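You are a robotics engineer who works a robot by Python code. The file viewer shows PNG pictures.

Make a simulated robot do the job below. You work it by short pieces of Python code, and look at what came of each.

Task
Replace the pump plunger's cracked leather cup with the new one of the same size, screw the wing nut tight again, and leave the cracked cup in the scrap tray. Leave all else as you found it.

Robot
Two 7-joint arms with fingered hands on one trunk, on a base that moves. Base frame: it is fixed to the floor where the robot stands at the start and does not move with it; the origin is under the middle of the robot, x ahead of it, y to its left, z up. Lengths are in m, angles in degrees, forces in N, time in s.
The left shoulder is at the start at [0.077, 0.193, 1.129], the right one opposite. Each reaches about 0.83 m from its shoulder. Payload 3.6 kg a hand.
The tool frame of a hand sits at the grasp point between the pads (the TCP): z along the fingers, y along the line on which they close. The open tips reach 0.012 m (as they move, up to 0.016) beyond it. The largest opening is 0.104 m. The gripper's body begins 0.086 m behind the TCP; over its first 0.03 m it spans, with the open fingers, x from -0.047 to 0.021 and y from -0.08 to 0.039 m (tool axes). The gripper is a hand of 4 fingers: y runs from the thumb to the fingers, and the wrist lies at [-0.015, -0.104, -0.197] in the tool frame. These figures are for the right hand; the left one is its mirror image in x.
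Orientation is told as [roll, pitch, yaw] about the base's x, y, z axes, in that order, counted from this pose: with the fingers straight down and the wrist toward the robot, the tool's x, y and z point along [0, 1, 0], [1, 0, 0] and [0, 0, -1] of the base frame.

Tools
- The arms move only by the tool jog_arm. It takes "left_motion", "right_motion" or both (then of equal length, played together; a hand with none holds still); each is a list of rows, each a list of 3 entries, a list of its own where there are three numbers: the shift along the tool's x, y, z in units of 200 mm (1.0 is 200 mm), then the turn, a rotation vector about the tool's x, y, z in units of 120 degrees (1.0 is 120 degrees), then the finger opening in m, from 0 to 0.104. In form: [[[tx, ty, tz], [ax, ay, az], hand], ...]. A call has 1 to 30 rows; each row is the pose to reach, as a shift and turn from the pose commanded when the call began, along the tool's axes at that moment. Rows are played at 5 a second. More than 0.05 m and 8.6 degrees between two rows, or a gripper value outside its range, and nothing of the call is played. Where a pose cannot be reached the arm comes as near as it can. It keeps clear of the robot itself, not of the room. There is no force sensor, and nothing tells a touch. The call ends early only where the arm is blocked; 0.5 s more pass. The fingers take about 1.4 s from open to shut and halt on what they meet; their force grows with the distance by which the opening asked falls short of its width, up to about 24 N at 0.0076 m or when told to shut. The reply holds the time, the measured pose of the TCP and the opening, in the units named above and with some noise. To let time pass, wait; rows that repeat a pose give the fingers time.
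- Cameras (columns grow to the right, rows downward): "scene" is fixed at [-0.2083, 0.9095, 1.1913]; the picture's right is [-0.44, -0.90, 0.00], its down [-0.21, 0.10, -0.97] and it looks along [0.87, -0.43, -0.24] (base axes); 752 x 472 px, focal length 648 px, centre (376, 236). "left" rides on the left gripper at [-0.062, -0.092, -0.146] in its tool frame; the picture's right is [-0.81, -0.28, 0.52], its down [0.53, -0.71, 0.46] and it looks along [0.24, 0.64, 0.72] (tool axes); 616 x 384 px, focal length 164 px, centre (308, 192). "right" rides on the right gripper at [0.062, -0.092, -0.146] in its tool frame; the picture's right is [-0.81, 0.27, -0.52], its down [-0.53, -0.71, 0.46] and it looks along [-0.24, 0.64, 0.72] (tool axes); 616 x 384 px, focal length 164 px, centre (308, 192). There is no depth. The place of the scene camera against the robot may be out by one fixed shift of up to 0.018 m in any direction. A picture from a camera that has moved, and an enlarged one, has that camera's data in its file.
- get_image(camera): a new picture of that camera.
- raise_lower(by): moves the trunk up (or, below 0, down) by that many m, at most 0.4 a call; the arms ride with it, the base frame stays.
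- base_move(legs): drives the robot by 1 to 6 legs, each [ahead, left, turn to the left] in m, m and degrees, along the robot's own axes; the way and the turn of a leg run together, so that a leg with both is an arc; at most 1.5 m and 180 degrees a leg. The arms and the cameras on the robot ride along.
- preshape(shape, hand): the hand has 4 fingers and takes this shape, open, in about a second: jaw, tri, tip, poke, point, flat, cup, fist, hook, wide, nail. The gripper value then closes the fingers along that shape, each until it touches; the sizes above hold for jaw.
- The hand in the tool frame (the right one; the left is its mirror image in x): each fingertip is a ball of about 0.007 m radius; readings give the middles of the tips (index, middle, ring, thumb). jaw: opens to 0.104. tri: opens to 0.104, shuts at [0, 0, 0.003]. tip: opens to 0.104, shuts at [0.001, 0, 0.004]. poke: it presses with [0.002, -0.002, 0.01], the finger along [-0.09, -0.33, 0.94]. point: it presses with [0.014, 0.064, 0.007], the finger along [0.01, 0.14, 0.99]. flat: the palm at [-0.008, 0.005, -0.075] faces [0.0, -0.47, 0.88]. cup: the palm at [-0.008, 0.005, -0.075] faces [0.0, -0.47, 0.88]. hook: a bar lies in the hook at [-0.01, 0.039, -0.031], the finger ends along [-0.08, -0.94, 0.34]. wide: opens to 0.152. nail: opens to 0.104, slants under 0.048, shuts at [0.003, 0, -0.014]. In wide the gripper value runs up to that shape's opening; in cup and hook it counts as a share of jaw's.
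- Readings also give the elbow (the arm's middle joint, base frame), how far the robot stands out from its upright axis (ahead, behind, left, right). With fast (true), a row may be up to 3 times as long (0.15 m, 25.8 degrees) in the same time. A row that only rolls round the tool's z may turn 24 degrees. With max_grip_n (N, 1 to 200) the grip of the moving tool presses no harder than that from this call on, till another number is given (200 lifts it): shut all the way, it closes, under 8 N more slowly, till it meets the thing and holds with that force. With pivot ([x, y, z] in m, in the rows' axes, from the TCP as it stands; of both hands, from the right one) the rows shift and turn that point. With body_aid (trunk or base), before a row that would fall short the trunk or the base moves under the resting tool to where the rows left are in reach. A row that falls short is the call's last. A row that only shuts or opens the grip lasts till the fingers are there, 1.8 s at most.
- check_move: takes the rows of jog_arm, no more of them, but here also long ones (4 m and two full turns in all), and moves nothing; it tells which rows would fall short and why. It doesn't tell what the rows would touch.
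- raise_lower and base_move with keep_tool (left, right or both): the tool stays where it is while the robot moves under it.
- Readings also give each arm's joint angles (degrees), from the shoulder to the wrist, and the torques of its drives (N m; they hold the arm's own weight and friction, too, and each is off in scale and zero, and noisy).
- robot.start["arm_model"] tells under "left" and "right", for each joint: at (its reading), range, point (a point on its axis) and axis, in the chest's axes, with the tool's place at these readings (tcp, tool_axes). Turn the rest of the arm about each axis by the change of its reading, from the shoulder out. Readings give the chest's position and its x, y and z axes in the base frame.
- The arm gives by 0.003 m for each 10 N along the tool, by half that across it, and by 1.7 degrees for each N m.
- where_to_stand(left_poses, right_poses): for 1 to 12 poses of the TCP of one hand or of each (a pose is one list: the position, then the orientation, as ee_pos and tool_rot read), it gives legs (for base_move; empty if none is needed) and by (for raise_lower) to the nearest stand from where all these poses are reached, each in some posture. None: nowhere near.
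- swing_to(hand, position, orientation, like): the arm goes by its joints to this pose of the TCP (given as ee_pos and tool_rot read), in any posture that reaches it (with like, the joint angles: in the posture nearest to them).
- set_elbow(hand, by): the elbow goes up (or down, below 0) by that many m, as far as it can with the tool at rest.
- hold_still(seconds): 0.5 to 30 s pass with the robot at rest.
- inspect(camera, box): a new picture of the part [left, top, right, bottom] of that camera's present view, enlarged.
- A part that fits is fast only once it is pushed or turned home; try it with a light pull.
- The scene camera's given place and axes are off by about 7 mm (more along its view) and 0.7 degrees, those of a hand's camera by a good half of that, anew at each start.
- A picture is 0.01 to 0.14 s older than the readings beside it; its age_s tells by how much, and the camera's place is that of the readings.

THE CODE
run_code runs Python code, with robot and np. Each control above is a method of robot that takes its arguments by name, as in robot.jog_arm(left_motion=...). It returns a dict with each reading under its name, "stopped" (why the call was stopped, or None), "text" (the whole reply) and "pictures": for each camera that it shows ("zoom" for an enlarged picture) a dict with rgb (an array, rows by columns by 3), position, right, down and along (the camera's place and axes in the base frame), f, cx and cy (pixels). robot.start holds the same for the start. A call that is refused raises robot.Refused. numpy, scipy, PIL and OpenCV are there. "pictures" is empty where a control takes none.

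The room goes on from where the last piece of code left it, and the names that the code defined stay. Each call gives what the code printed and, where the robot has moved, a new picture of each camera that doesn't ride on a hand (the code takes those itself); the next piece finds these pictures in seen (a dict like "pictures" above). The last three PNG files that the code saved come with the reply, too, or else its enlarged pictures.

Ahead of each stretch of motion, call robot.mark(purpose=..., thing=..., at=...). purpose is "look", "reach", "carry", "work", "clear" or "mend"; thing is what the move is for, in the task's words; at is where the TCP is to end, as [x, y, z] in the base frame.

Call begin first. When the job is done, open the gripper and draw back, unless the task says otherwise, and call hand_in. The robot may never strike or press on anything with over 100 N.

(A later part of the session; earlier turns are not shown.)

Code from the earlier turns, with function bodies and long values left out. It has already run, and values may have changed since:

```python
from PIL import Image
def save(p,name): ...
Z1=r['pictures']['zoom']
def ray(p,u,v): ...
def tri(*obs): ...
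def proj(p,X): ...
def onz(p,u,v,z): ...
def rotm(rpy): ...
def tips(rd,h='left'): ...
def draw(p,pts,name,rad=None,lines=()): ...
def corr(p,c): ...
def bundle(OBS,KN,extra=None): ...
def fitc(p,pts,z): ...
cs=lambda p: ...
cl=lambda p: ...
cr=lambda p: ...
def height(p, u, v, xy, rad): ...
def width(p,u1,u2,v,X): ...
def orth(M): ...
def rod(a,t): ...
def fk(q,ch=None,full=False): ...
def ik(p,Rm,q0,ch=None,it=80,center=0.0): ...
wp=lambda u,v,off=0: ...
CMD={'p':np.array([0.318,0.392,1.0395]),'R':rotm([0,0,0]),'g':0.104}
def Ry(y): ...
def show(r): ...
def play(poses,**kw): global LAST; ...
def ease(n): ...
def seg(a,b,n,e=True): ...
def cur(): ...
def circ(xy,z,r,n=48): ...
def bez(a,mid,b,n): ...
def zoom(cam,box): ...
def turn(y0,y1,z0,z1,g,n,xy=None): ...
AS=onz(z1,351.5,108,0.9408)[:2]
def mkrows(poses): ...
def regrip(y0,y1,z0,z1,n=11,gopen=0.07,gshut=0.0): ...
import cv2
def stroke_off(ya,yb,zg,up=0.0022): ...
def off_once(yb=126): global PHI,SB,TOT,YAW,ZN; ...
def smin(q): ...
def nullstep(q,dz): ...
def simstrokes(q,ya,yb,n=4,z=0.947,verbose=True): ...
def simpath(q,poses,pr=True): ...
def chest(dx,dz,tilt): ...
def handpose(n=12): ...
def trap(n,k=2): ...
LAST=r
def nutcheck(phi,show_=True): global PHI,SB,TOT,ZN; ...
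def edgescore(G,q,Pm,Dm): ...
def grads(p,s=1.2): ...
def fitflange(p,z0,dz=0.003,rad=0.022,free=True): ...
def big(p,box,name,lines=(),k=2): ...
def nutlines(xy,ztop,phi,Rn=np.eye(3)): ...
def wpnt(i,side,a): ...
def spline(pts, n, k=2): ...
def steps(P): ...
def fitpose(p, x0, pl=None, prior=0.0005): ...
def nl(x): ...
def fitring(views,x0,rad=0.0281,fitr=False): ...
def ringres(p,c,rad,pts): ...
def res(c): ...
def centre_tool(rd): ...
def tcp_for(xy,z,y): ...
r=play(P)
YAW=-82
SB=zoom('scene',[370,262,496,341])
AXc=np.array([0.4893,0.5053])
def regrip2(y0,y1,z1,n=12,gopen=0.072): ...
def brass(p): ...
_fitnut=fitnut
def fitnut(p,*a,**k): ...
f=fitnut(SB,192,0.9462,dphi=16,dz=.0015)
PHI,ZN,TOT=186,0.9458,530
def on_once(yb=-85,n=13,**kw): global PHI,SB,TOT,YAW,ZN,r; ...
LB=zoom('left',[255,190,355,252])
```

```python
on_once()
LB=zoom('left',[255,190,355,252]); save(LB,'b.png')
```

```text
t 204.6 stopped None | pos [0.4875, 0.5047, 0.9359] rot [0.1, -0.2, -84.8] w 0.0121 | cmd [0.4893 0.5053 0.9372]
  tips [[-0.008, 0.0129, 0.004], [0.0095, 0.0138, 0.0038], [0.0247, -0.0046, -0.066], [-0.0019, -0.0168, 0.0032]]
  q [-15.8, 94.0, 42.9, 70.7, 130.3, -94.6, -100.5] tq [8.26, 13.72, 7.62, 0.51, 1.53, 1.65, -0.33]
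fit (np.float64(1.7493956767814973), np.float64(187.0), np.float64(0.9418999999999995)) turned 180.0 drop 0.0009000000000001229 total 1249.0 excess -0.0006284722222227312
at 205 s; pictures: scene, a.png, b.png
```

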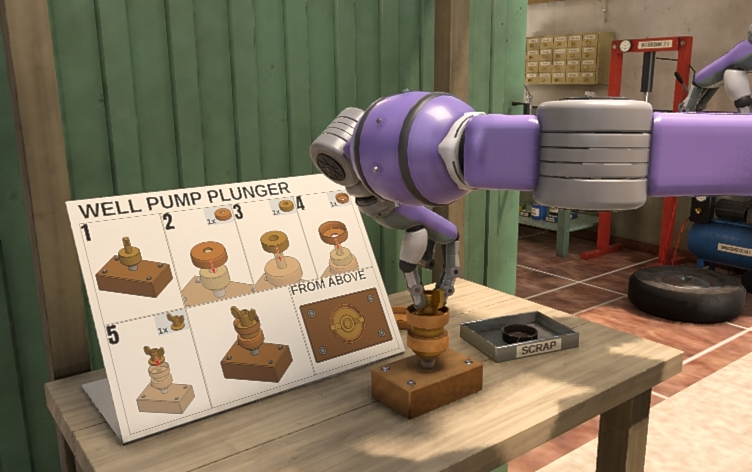

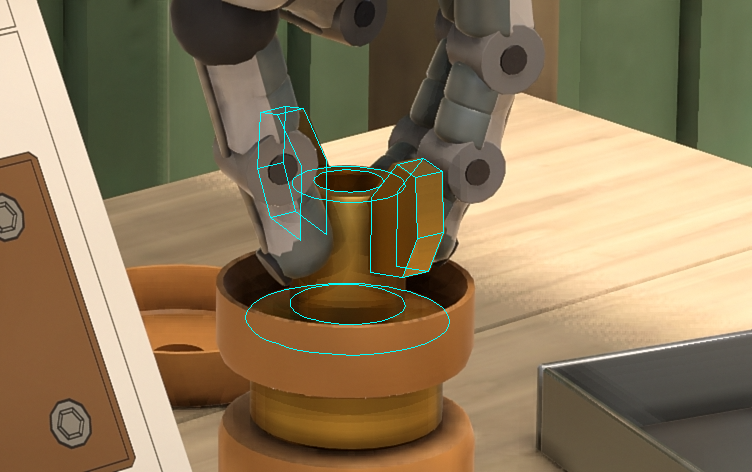

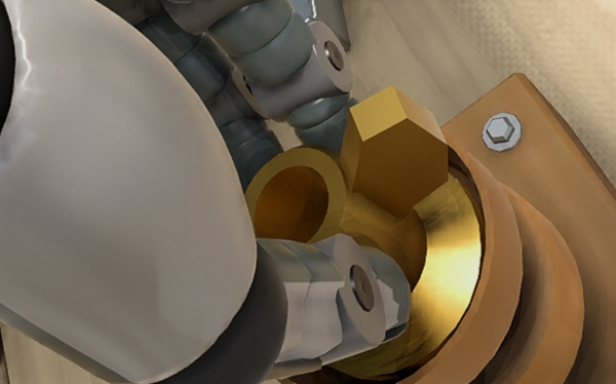

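```python
zg=0.9380
robot.mark(purpose='work',thing='wing nut',at=[*map(float,AXc),zg])
r=play(regrip2(YAW,96,zg,11)+turn(96,-35,zg,zg-.0004,0.0,12));YAW=-35
SB=zoom('scene',[370,262,496,341]);f=fitnut(SB,245,0.9412,dphi=25,dz=.0012);print(f,'lag',f[1]-270-YAW)
draw(cs(SB),[],'a.png',lines=nutlines(AS,f[2],f[1]))
LB=zoom('left',[255,190,355,252]); save(LB,'b.png')
```

```text
t 212.6 stopped None | pos [0.4883, 0.503, 0.9376] rot [0.0, -0.1, -34.8] w 0.0109 | cmd [0.4893 0.5053 0.9376]
  tips [[-0.0112, 0.0097, 0.0037], [0.0094, 0.0133, 0.0042], [0.0252, -0.0032, -0.0662], [-0.0019, -0.0168, 0.0032]]
  q [-14.8, 72.1, 60.1, 95.3, 104.5, -77.2, -44.8] tq [6.71, 13.34, 8.58, 0.62, 0.04, 2.27, -0.25]
(np.float64(2.552021675730958), np.float64(240.0), np.float64(0.9413999999999999)) lag 5.0
at 213 s; pictures: scene, a.png, b.png
```

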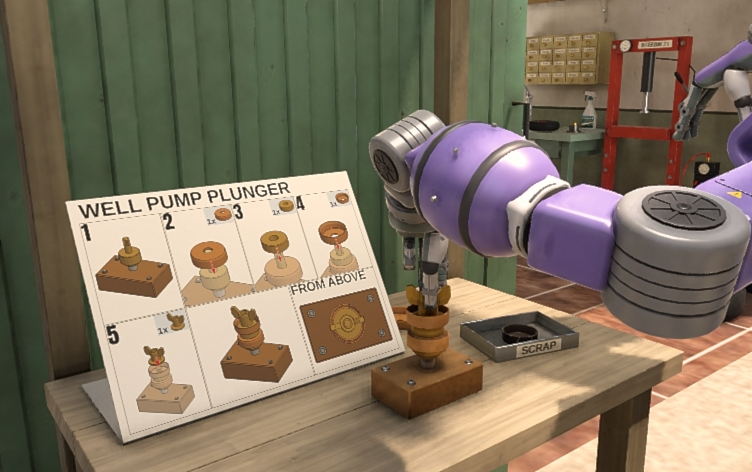

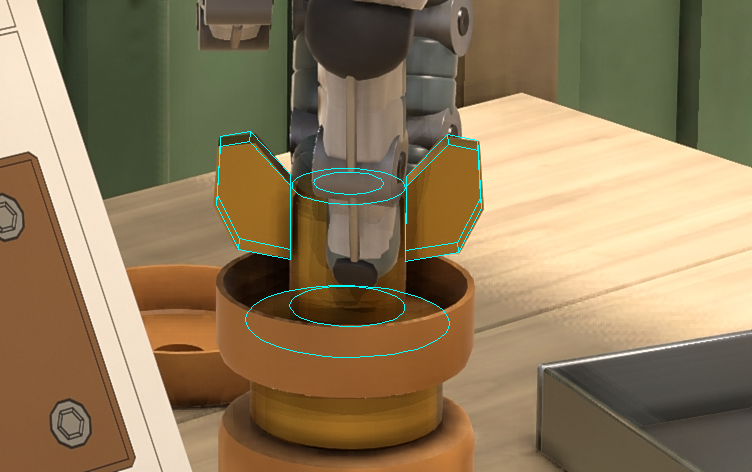

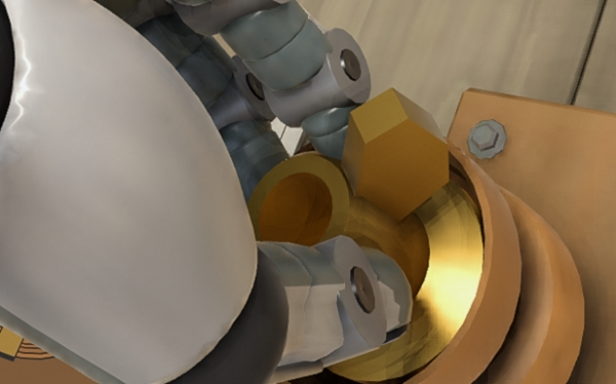

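```python
r=play(turn(-35,-85,zg-.0004,zg-.0004,0.0,7));YAW=-85
SB=zoom('scene',[370,262,496,341]);f=fitnut(SB,200,0.9410,dphi=25,dz=.0012);print(f,'lag',f[1]-270-YAW)
draw(cs(SB),[],'a.png',lines=nutlines(AS,f[2],f[1]))
LB=zoom('left',[255,190,355,252]); save(LB,'b.png')
```

```text
t 214.3 stopped None | pos [0.4867, 0.5048, 0.9368] rot [0.2, -0.4, -84.7] w 0.0109 | cmd [0.4893 0.5053 0.9376]
  tips [[-0.0112, 0.0097, 0.0037], [0.0094, 0.0133, 0.0042], [0.0252, -0.0032, -0.0662], [-0.0019, -0.0168, 0.0032]]
  q [-15.7, 94.0, 42.9, 70.5, 130.5, -94.7, -100.5] tq [8.94, 13.53, 8.05, -0.17, 1.43, 2.05, -0.43]
(np.float64(1.4656682208341778), np.float64(191.0), np.float64(0.9407999999999999)) lag 6.0
at 214 s; pictures: scene, a.png, b.png
```

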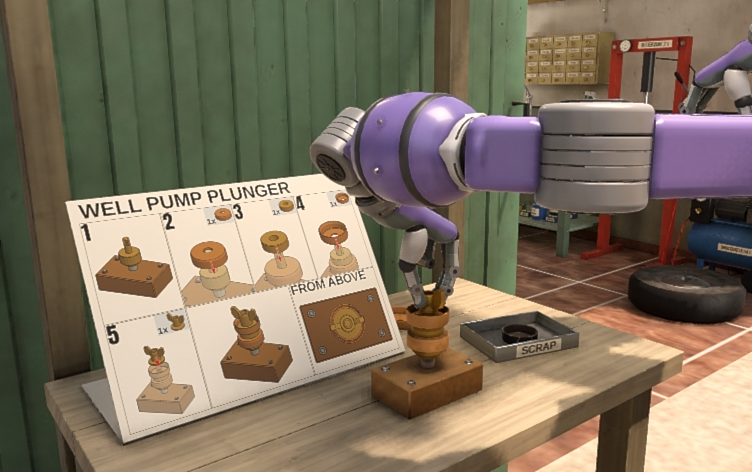

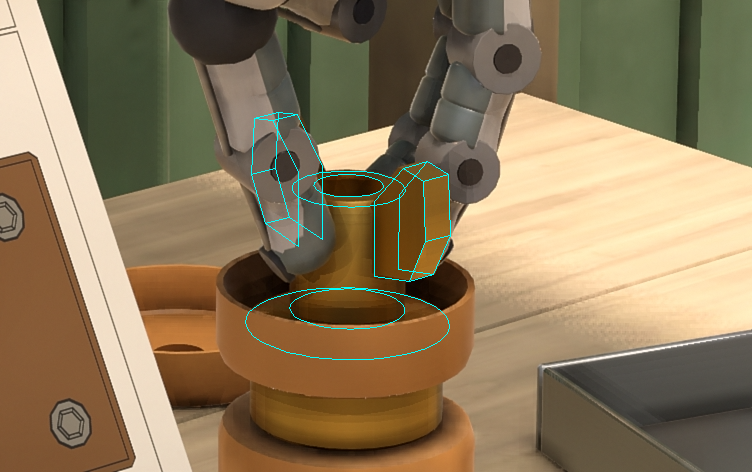

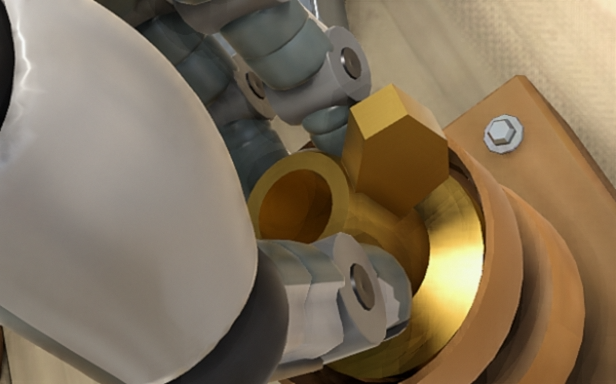

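```python
robot.mark(purpose='work',thing='wing nut',at=[*map(float,AXc),zg])
r=play(regrip2(YAW,99,zg,11)+turn(99,59,zg,zg,0.0,7));YAW=59
def chk(phi):
    global SB,LB
    SB=zoom('scene',[370,262,496,341]);f=fitnut(SB,phi,0.9408,dphi=28,dz=.001);print(f,'lag',(f[1]-YAW)%180-90)
    draw(cs(SB),[],'a.png',lines=nutlines(AS,f[2],f[1]))
    LB=zoom('left',[255,190,355,252]); save(LB,'b.png');return f
f=chk(168)
```

```text
t 221.6 stopped None | pos [0.4901, 0.5027, 0.9369] rot [0.0, -0.1, 59.1] w 0.0154 | cmd [0.4893 0.5053 0.938 ]
  tips [[-0.0087, 0.0126, 0.0031], [0.0101, 0.0131, 0.0048], [0.0251, -0.0036, -0.066], [-0.0045, -0.0152, 0.0018]]
  q [-22.4, 76.0, 60.6, 123.9, 49.9, -92.5, 77.2] tq [4.54, 8.33, 6.9, 0.43, -0.83, 0.16, -0.06]
(np.float64(2.3463534188894464), np.float64(157.0), np.float64(0.9405999999999999)) lag 8.0
at 222 s; pictures: scene, a.png, b.png
```

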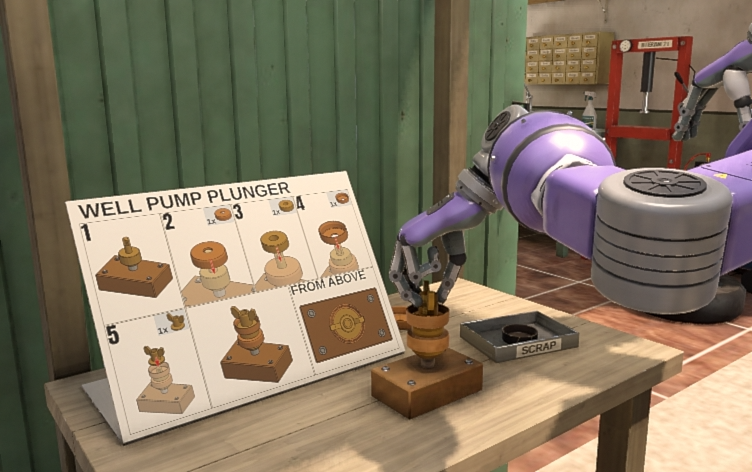

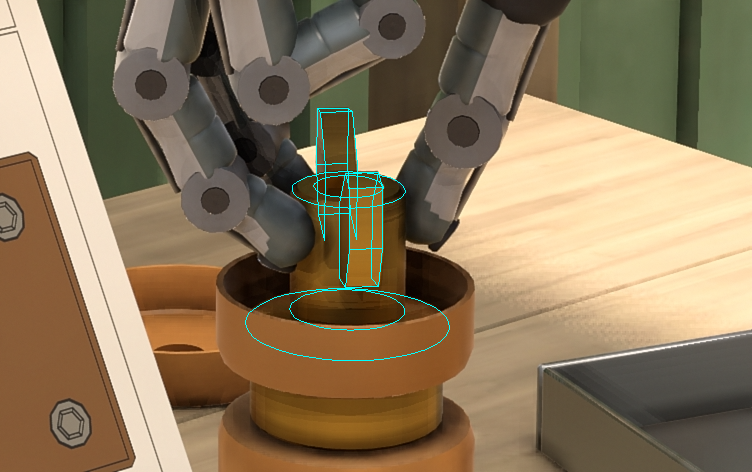

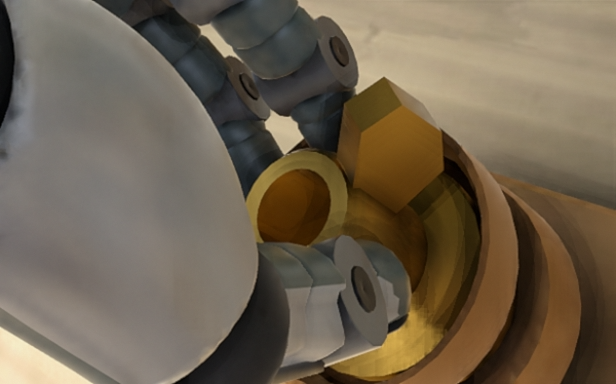

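```python
r=play(turn(59,29,zg,zg,0.0,6));YAW=29
f=chk(142)
```

```text
t 223.4 stopped None | pos [0.4895, 0.5042, 0.9367] rot [-0.3, -0.1, 29.6] w 0.0147 | cmd [0.4893 0.5053 0.938 ]
  tips [[-0.0093, 0.0124, 0.0022], [0.0092, 0.0126, 0.0043], [0.0251, -0.0036, -0.066], [-0.006, -0.0162, 0.0019]]
  q [-20.9, 67.0, 64.5, 121.2, 59.6, -77.0, 39.8] tq [4.04, 9.92, 7.92, 0.45, -1.06, 1.57, -0.13]
(np.float64(2.341815235513029), np.float64(138.0), np.float64(0.9405999999999999)) lag 19.0
at 223 s; pictures: scene, a.png, b.png
```

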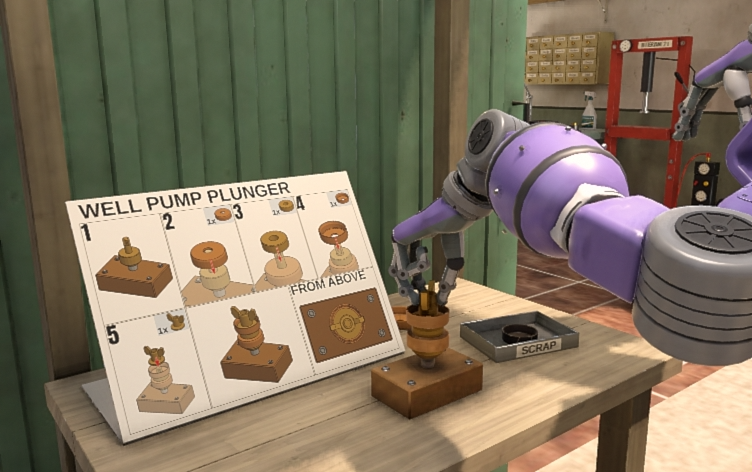

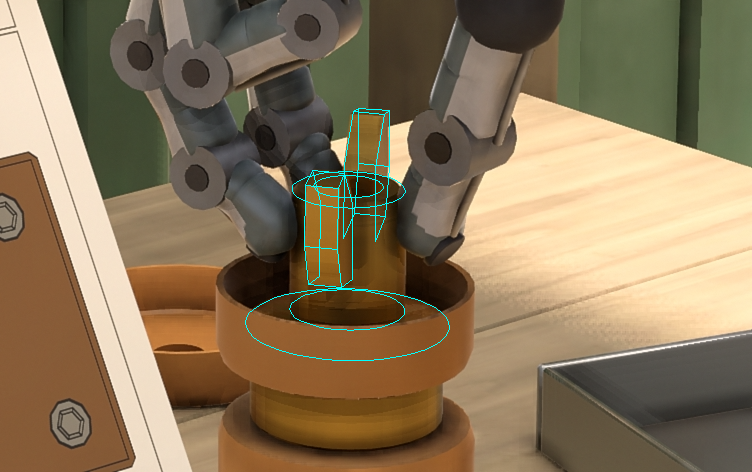

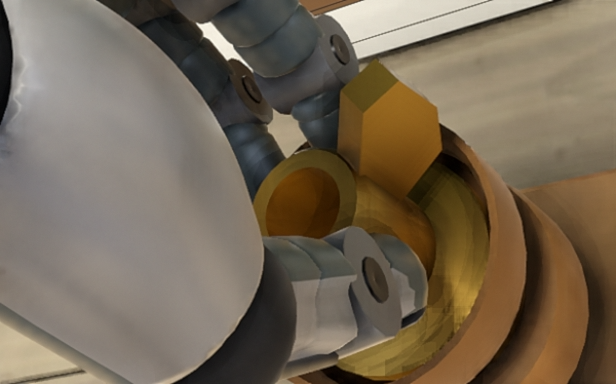

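```python
r=play(turn(29,5,zg,zg,0.0,6));YAW=5
f=chk(128)
```

```text
t 225.0 stopped None | pos [0.4877, 0.5077, 0.9356] rot [-0.3, -0.3, 6.0] w 0.014 | cmd [0.4893 0.5053 0.938 ]
  tips [[-0.0097, 0.0134, 0.0041], [0.0102, 0.0121, 0.0035], [0.0251, -0.0036, -0.066], [-0.0005, -0.0159, 0.0014]]
  q [-20.4, 65.1, 66.0, 113.7, 76.0, -69.9, 7.2] tq [4.1, 10.91, 7.09, 3.56, 0.93, 1.75, -0.11]
(np.float64(1.8681163853548233), np.float64(128.0), np.float64(0.9404999999999999)) lag 33.0
at 225 s; pictures: scene, a.png, b.png
```

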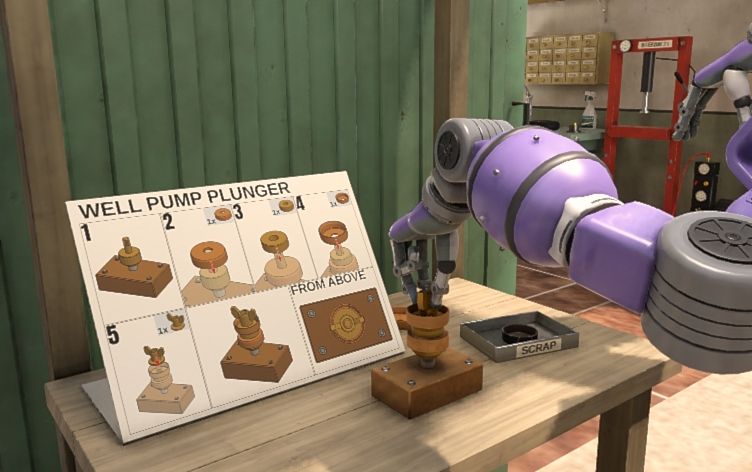

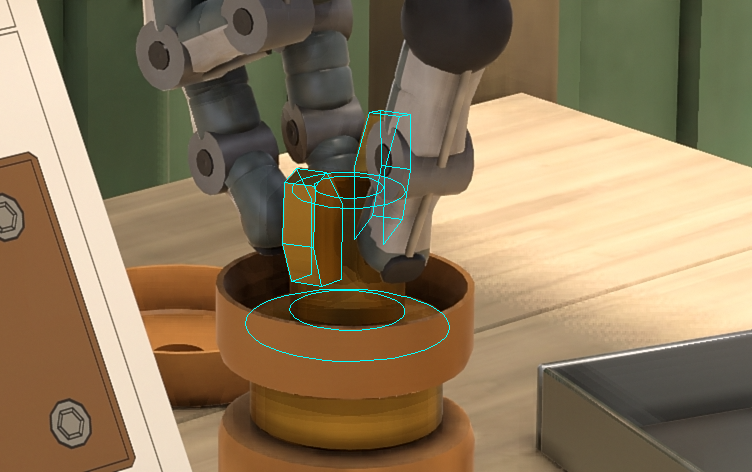

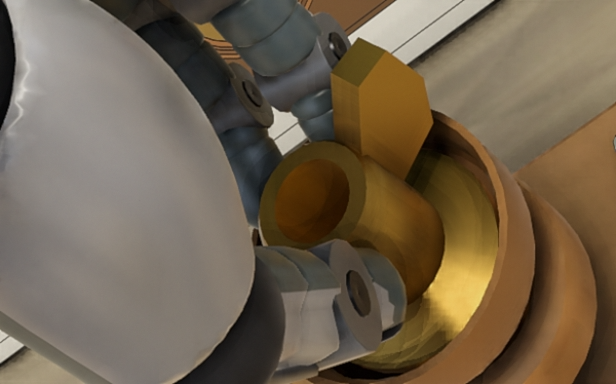

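```python
ZN1=zoom('scene',[370,275,495,354])
def side(pa,pb,box,name,k=5):
    A=[Image.fromarray(np.asarray(p['rgb']).astype(np.uint8)).crop(box) for p in (pa,pb)];A=[a.resize((a.width*k,a.height*k),Image.BICUBIC) for a in A]
    im=Image.new('RGB',(A[0].width*2,A[0].height));im.paste(A[0],(0,0));im.paste(A[1],(A[0].width,0));im.save(name)
side(Z1,ZN1,(285,80,415,150),'a.png');side(Z1,ZN1,(215,160,415,380),'b.png',3)
for c0,c1 in ((335,345),(345,352)):
  for p in (Z1,ZN1):
    col=np.asarray(p['rgb']).astype(float)[86:132,c0:c1].mean(1);print(np.round(col[:,1]).astype(int))
```

```text
[221 218 214 210 213 217 168  98  89  94  94  79  61  57  57  57  50  41  40  40  40  40  40  40  40  40  39  39  38  38  37  38  60  94  95  92  89 111 175
 173 165 158 155 152 149 146]
[69 69 70 70 70 65 63 50 41 40 41 42 49 52 52 53 55 47 46 46 47 50 51 49 48 49 51 52 53 53 54 55 56 57 59 59 58 59 56 56 55 54 53 52 52 52]
[216 211 209 212 219 221 140  90  92  94  93  71  67  64  57  51  38  37  38  38  39  39  39  40  40  40  40  40  39  37  37  35  39  71  95  93  87 101 179
 204 190 176 167 160 155 151]
[64 64 64 64 63 63 60 46 44 47 47 47 42 41 41 43 43 31 30 31 31 31 32 31 28 28 29 29 28 28 28 28 28 28 36 41 40 40 40 44 45 44 43 44 44 44]
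at 225 s; pictures: a.png, b.png
```

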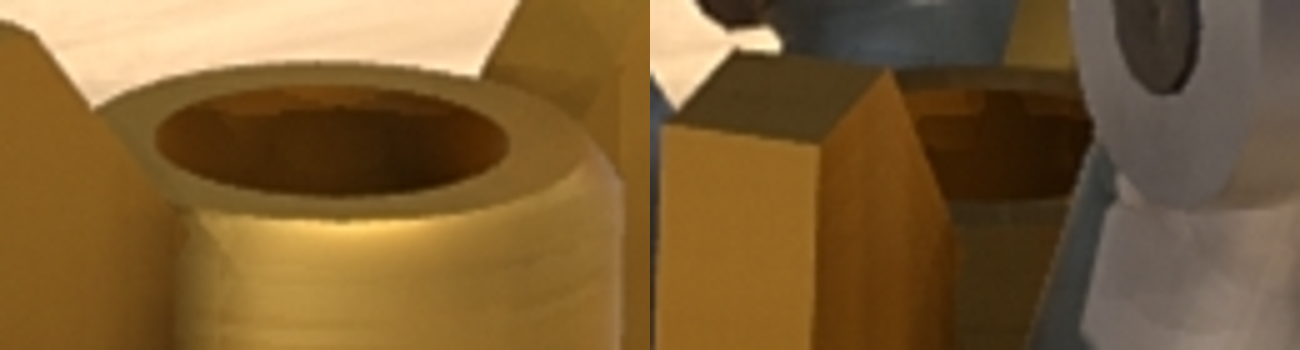

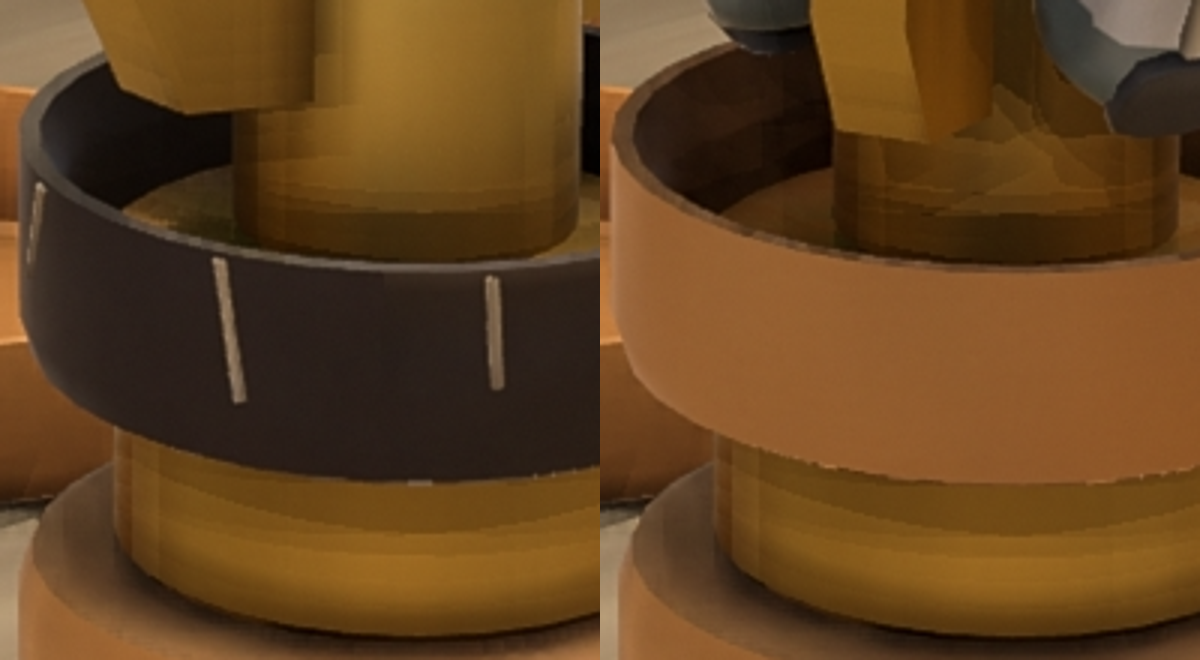

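```python
robot.mark(purpose='clear',thing='wing nut',at=[0.43,0.45,1.05])
r=play([(CMD['p'],CMD['R'],0.05)])
P=spline([(CMD['p'],5,0.05),(np.r_[AXc,0.98],5,0.065),(np.r_[0.47,0.49,1.025],0,0.09),(np.r_[0.43,0.45,1.05],-5,0.104)],9)
steps(P);simpath(r['left_joint angles'],P)
ck=robot.check_move(left_motion=mkrows(P))['text'];print(ck);assert ck.startswith('every')
r=play(P)
ZN2=zoom('scene',[370,275,495,354]);f=fitnut(ZN2,128,0.9406,dphi=12,dz=.001);print(f)
side(Z1,ZN2,(200,20,500,470),'a.png',2)
for p in (Z1,ZN2):
    col=np.asarray(p['rgb']).astype(float)[86:132,345:352].mean(1);print(np.round(col[:,1]).astype(int))
SC=zoom('scene',[360,262,600,422]);save(SC,'b.png')
LA=zoom('left',[200,120,440,300]);save(LA,'c.png')
```

```text
t 226.6 stopped None | pos [0.4905, 0.5023, 0.9365] rot [-0.5, -0.3, 5.2] w 0.0503 | cmd [0.4893 0.5053 0.938 ]
  tips [[-0.0086, 0.0326, 0.0047], [0.009, 0.0328, 0.0041], [0.0255, -0.007, -0.0569], [-0.0006, -0.0326, 0.0038]]
  q [-20.3, 65.4, 65.9, 113.5, 76.8, -69.8, 6.7] tq [2.63, 9.59, 6.88, 1.51, -0.07, 0.62, 0.02]
rows 9 max shift 0.0219 max turn 2.6
  end [-14.  66.  86. 123.  92. -94.   5.] max step 3.8 smin 0.108 j6min -94 elbow [0.1104 0.4888 1.0559] 0.0
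every row is in reach
left fingertips at the last pose, as now bent (base frame): [[0.462, 0.437, 1.046], [0.463, 0.455, 1.045], [0.426, 0.474, 1.105], [0.398, 0.451, 1.046]]
t 228.9 stopped None | pos [0.4306, 0.4493, 1.048] rot [-0.1, -0.2, -4.7] w 0.1035 | cmd [0.43 0.45 1.05]
  tips [[-0.0087, 0.0586, 0.0031], [0.0084, 0.0595, 0.0043], [0.0249, -0.0067, -0.055], [0.0, -0.059, 0.002]]
  q [-14.9, 65.5, 86.5, 123.1, 91.9, -93.7, 5.3] tq [2.0, 9.21, 5.26, 0.24, 0.02, 0.55, 0.05]
(np.float64(2.043726542988268), np.float64(130.0), np.float64(0.9404999999999999))
[216 211 209 212 219 221 140  90  92  94  93  71  67  64  57  51  38  37  38  38  39  39  39  40  40  40  40  40  39  37  37  35  39  71  95  93  87 101 179
 204 190 176 167 160 155 151]
[217 210 209 212 217 218 177  86  68  75  76  60  51  49  49  49  40  35  35  36  36  37  37  35  33  34  34  33  33  33  32  32  31  41  72  74  72  70  93
 133 119 107  96  89  85  84]
at 229 s; pictures: scene, a.png, b.png, c.png
```

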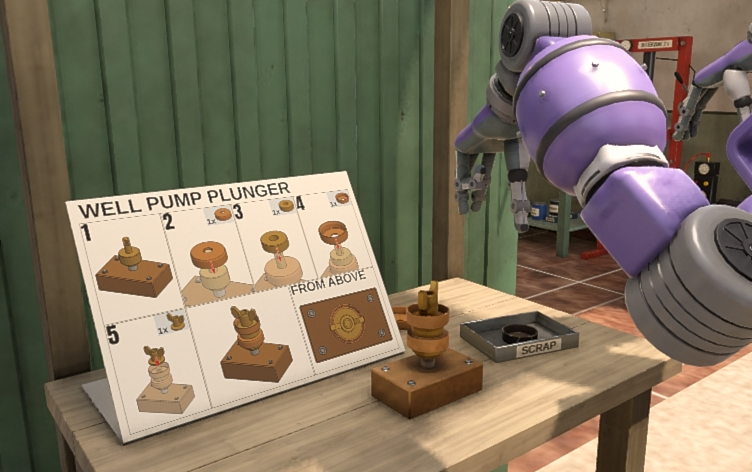

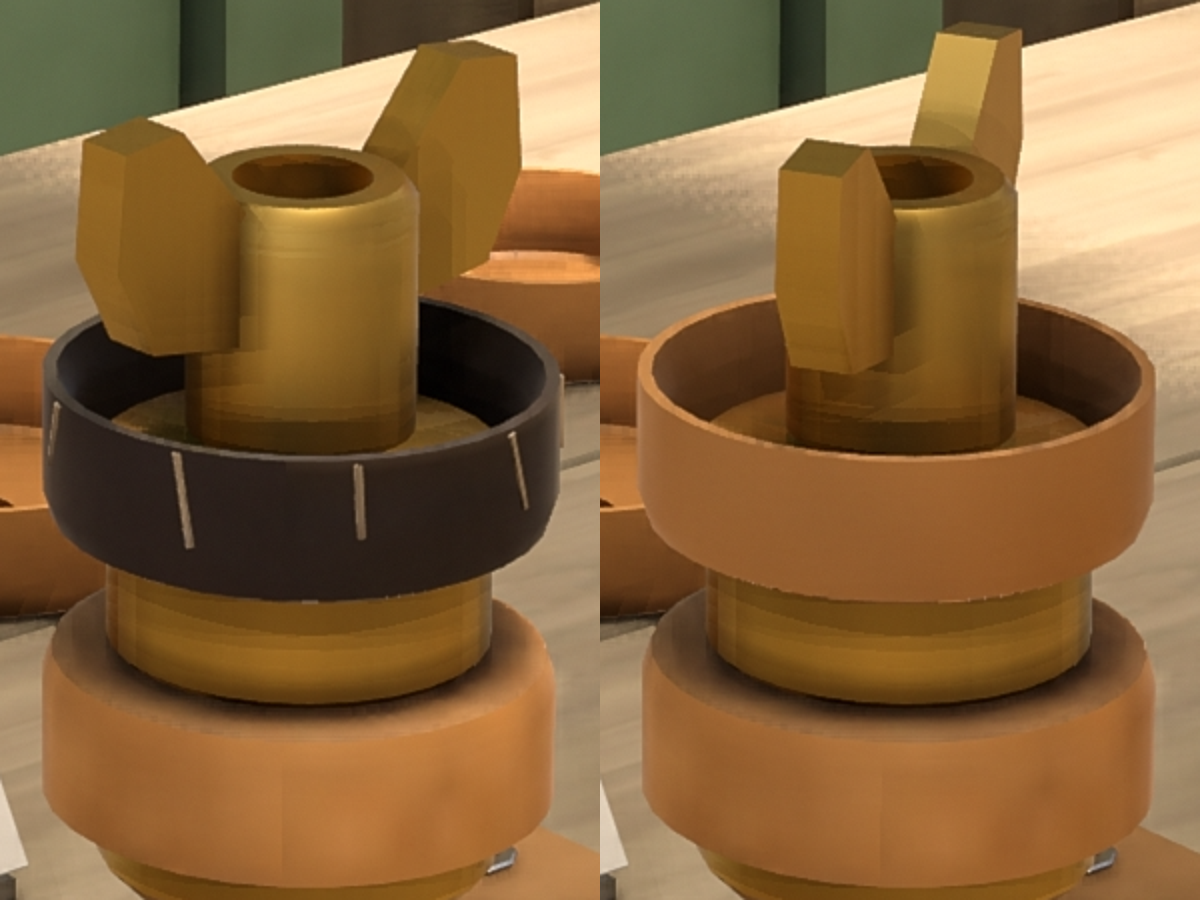

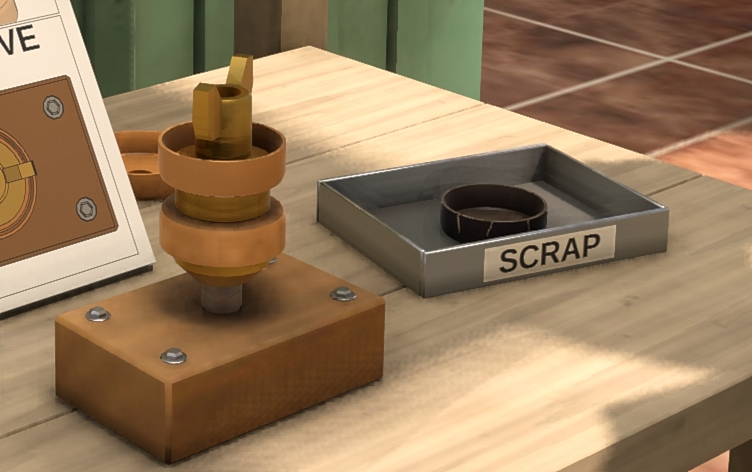

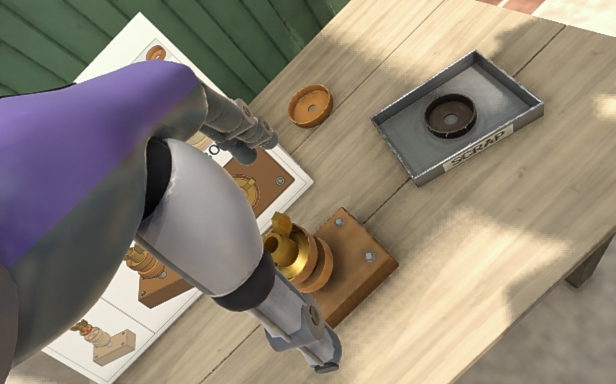

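Request:
hand_in()

```text
Handed in.
```

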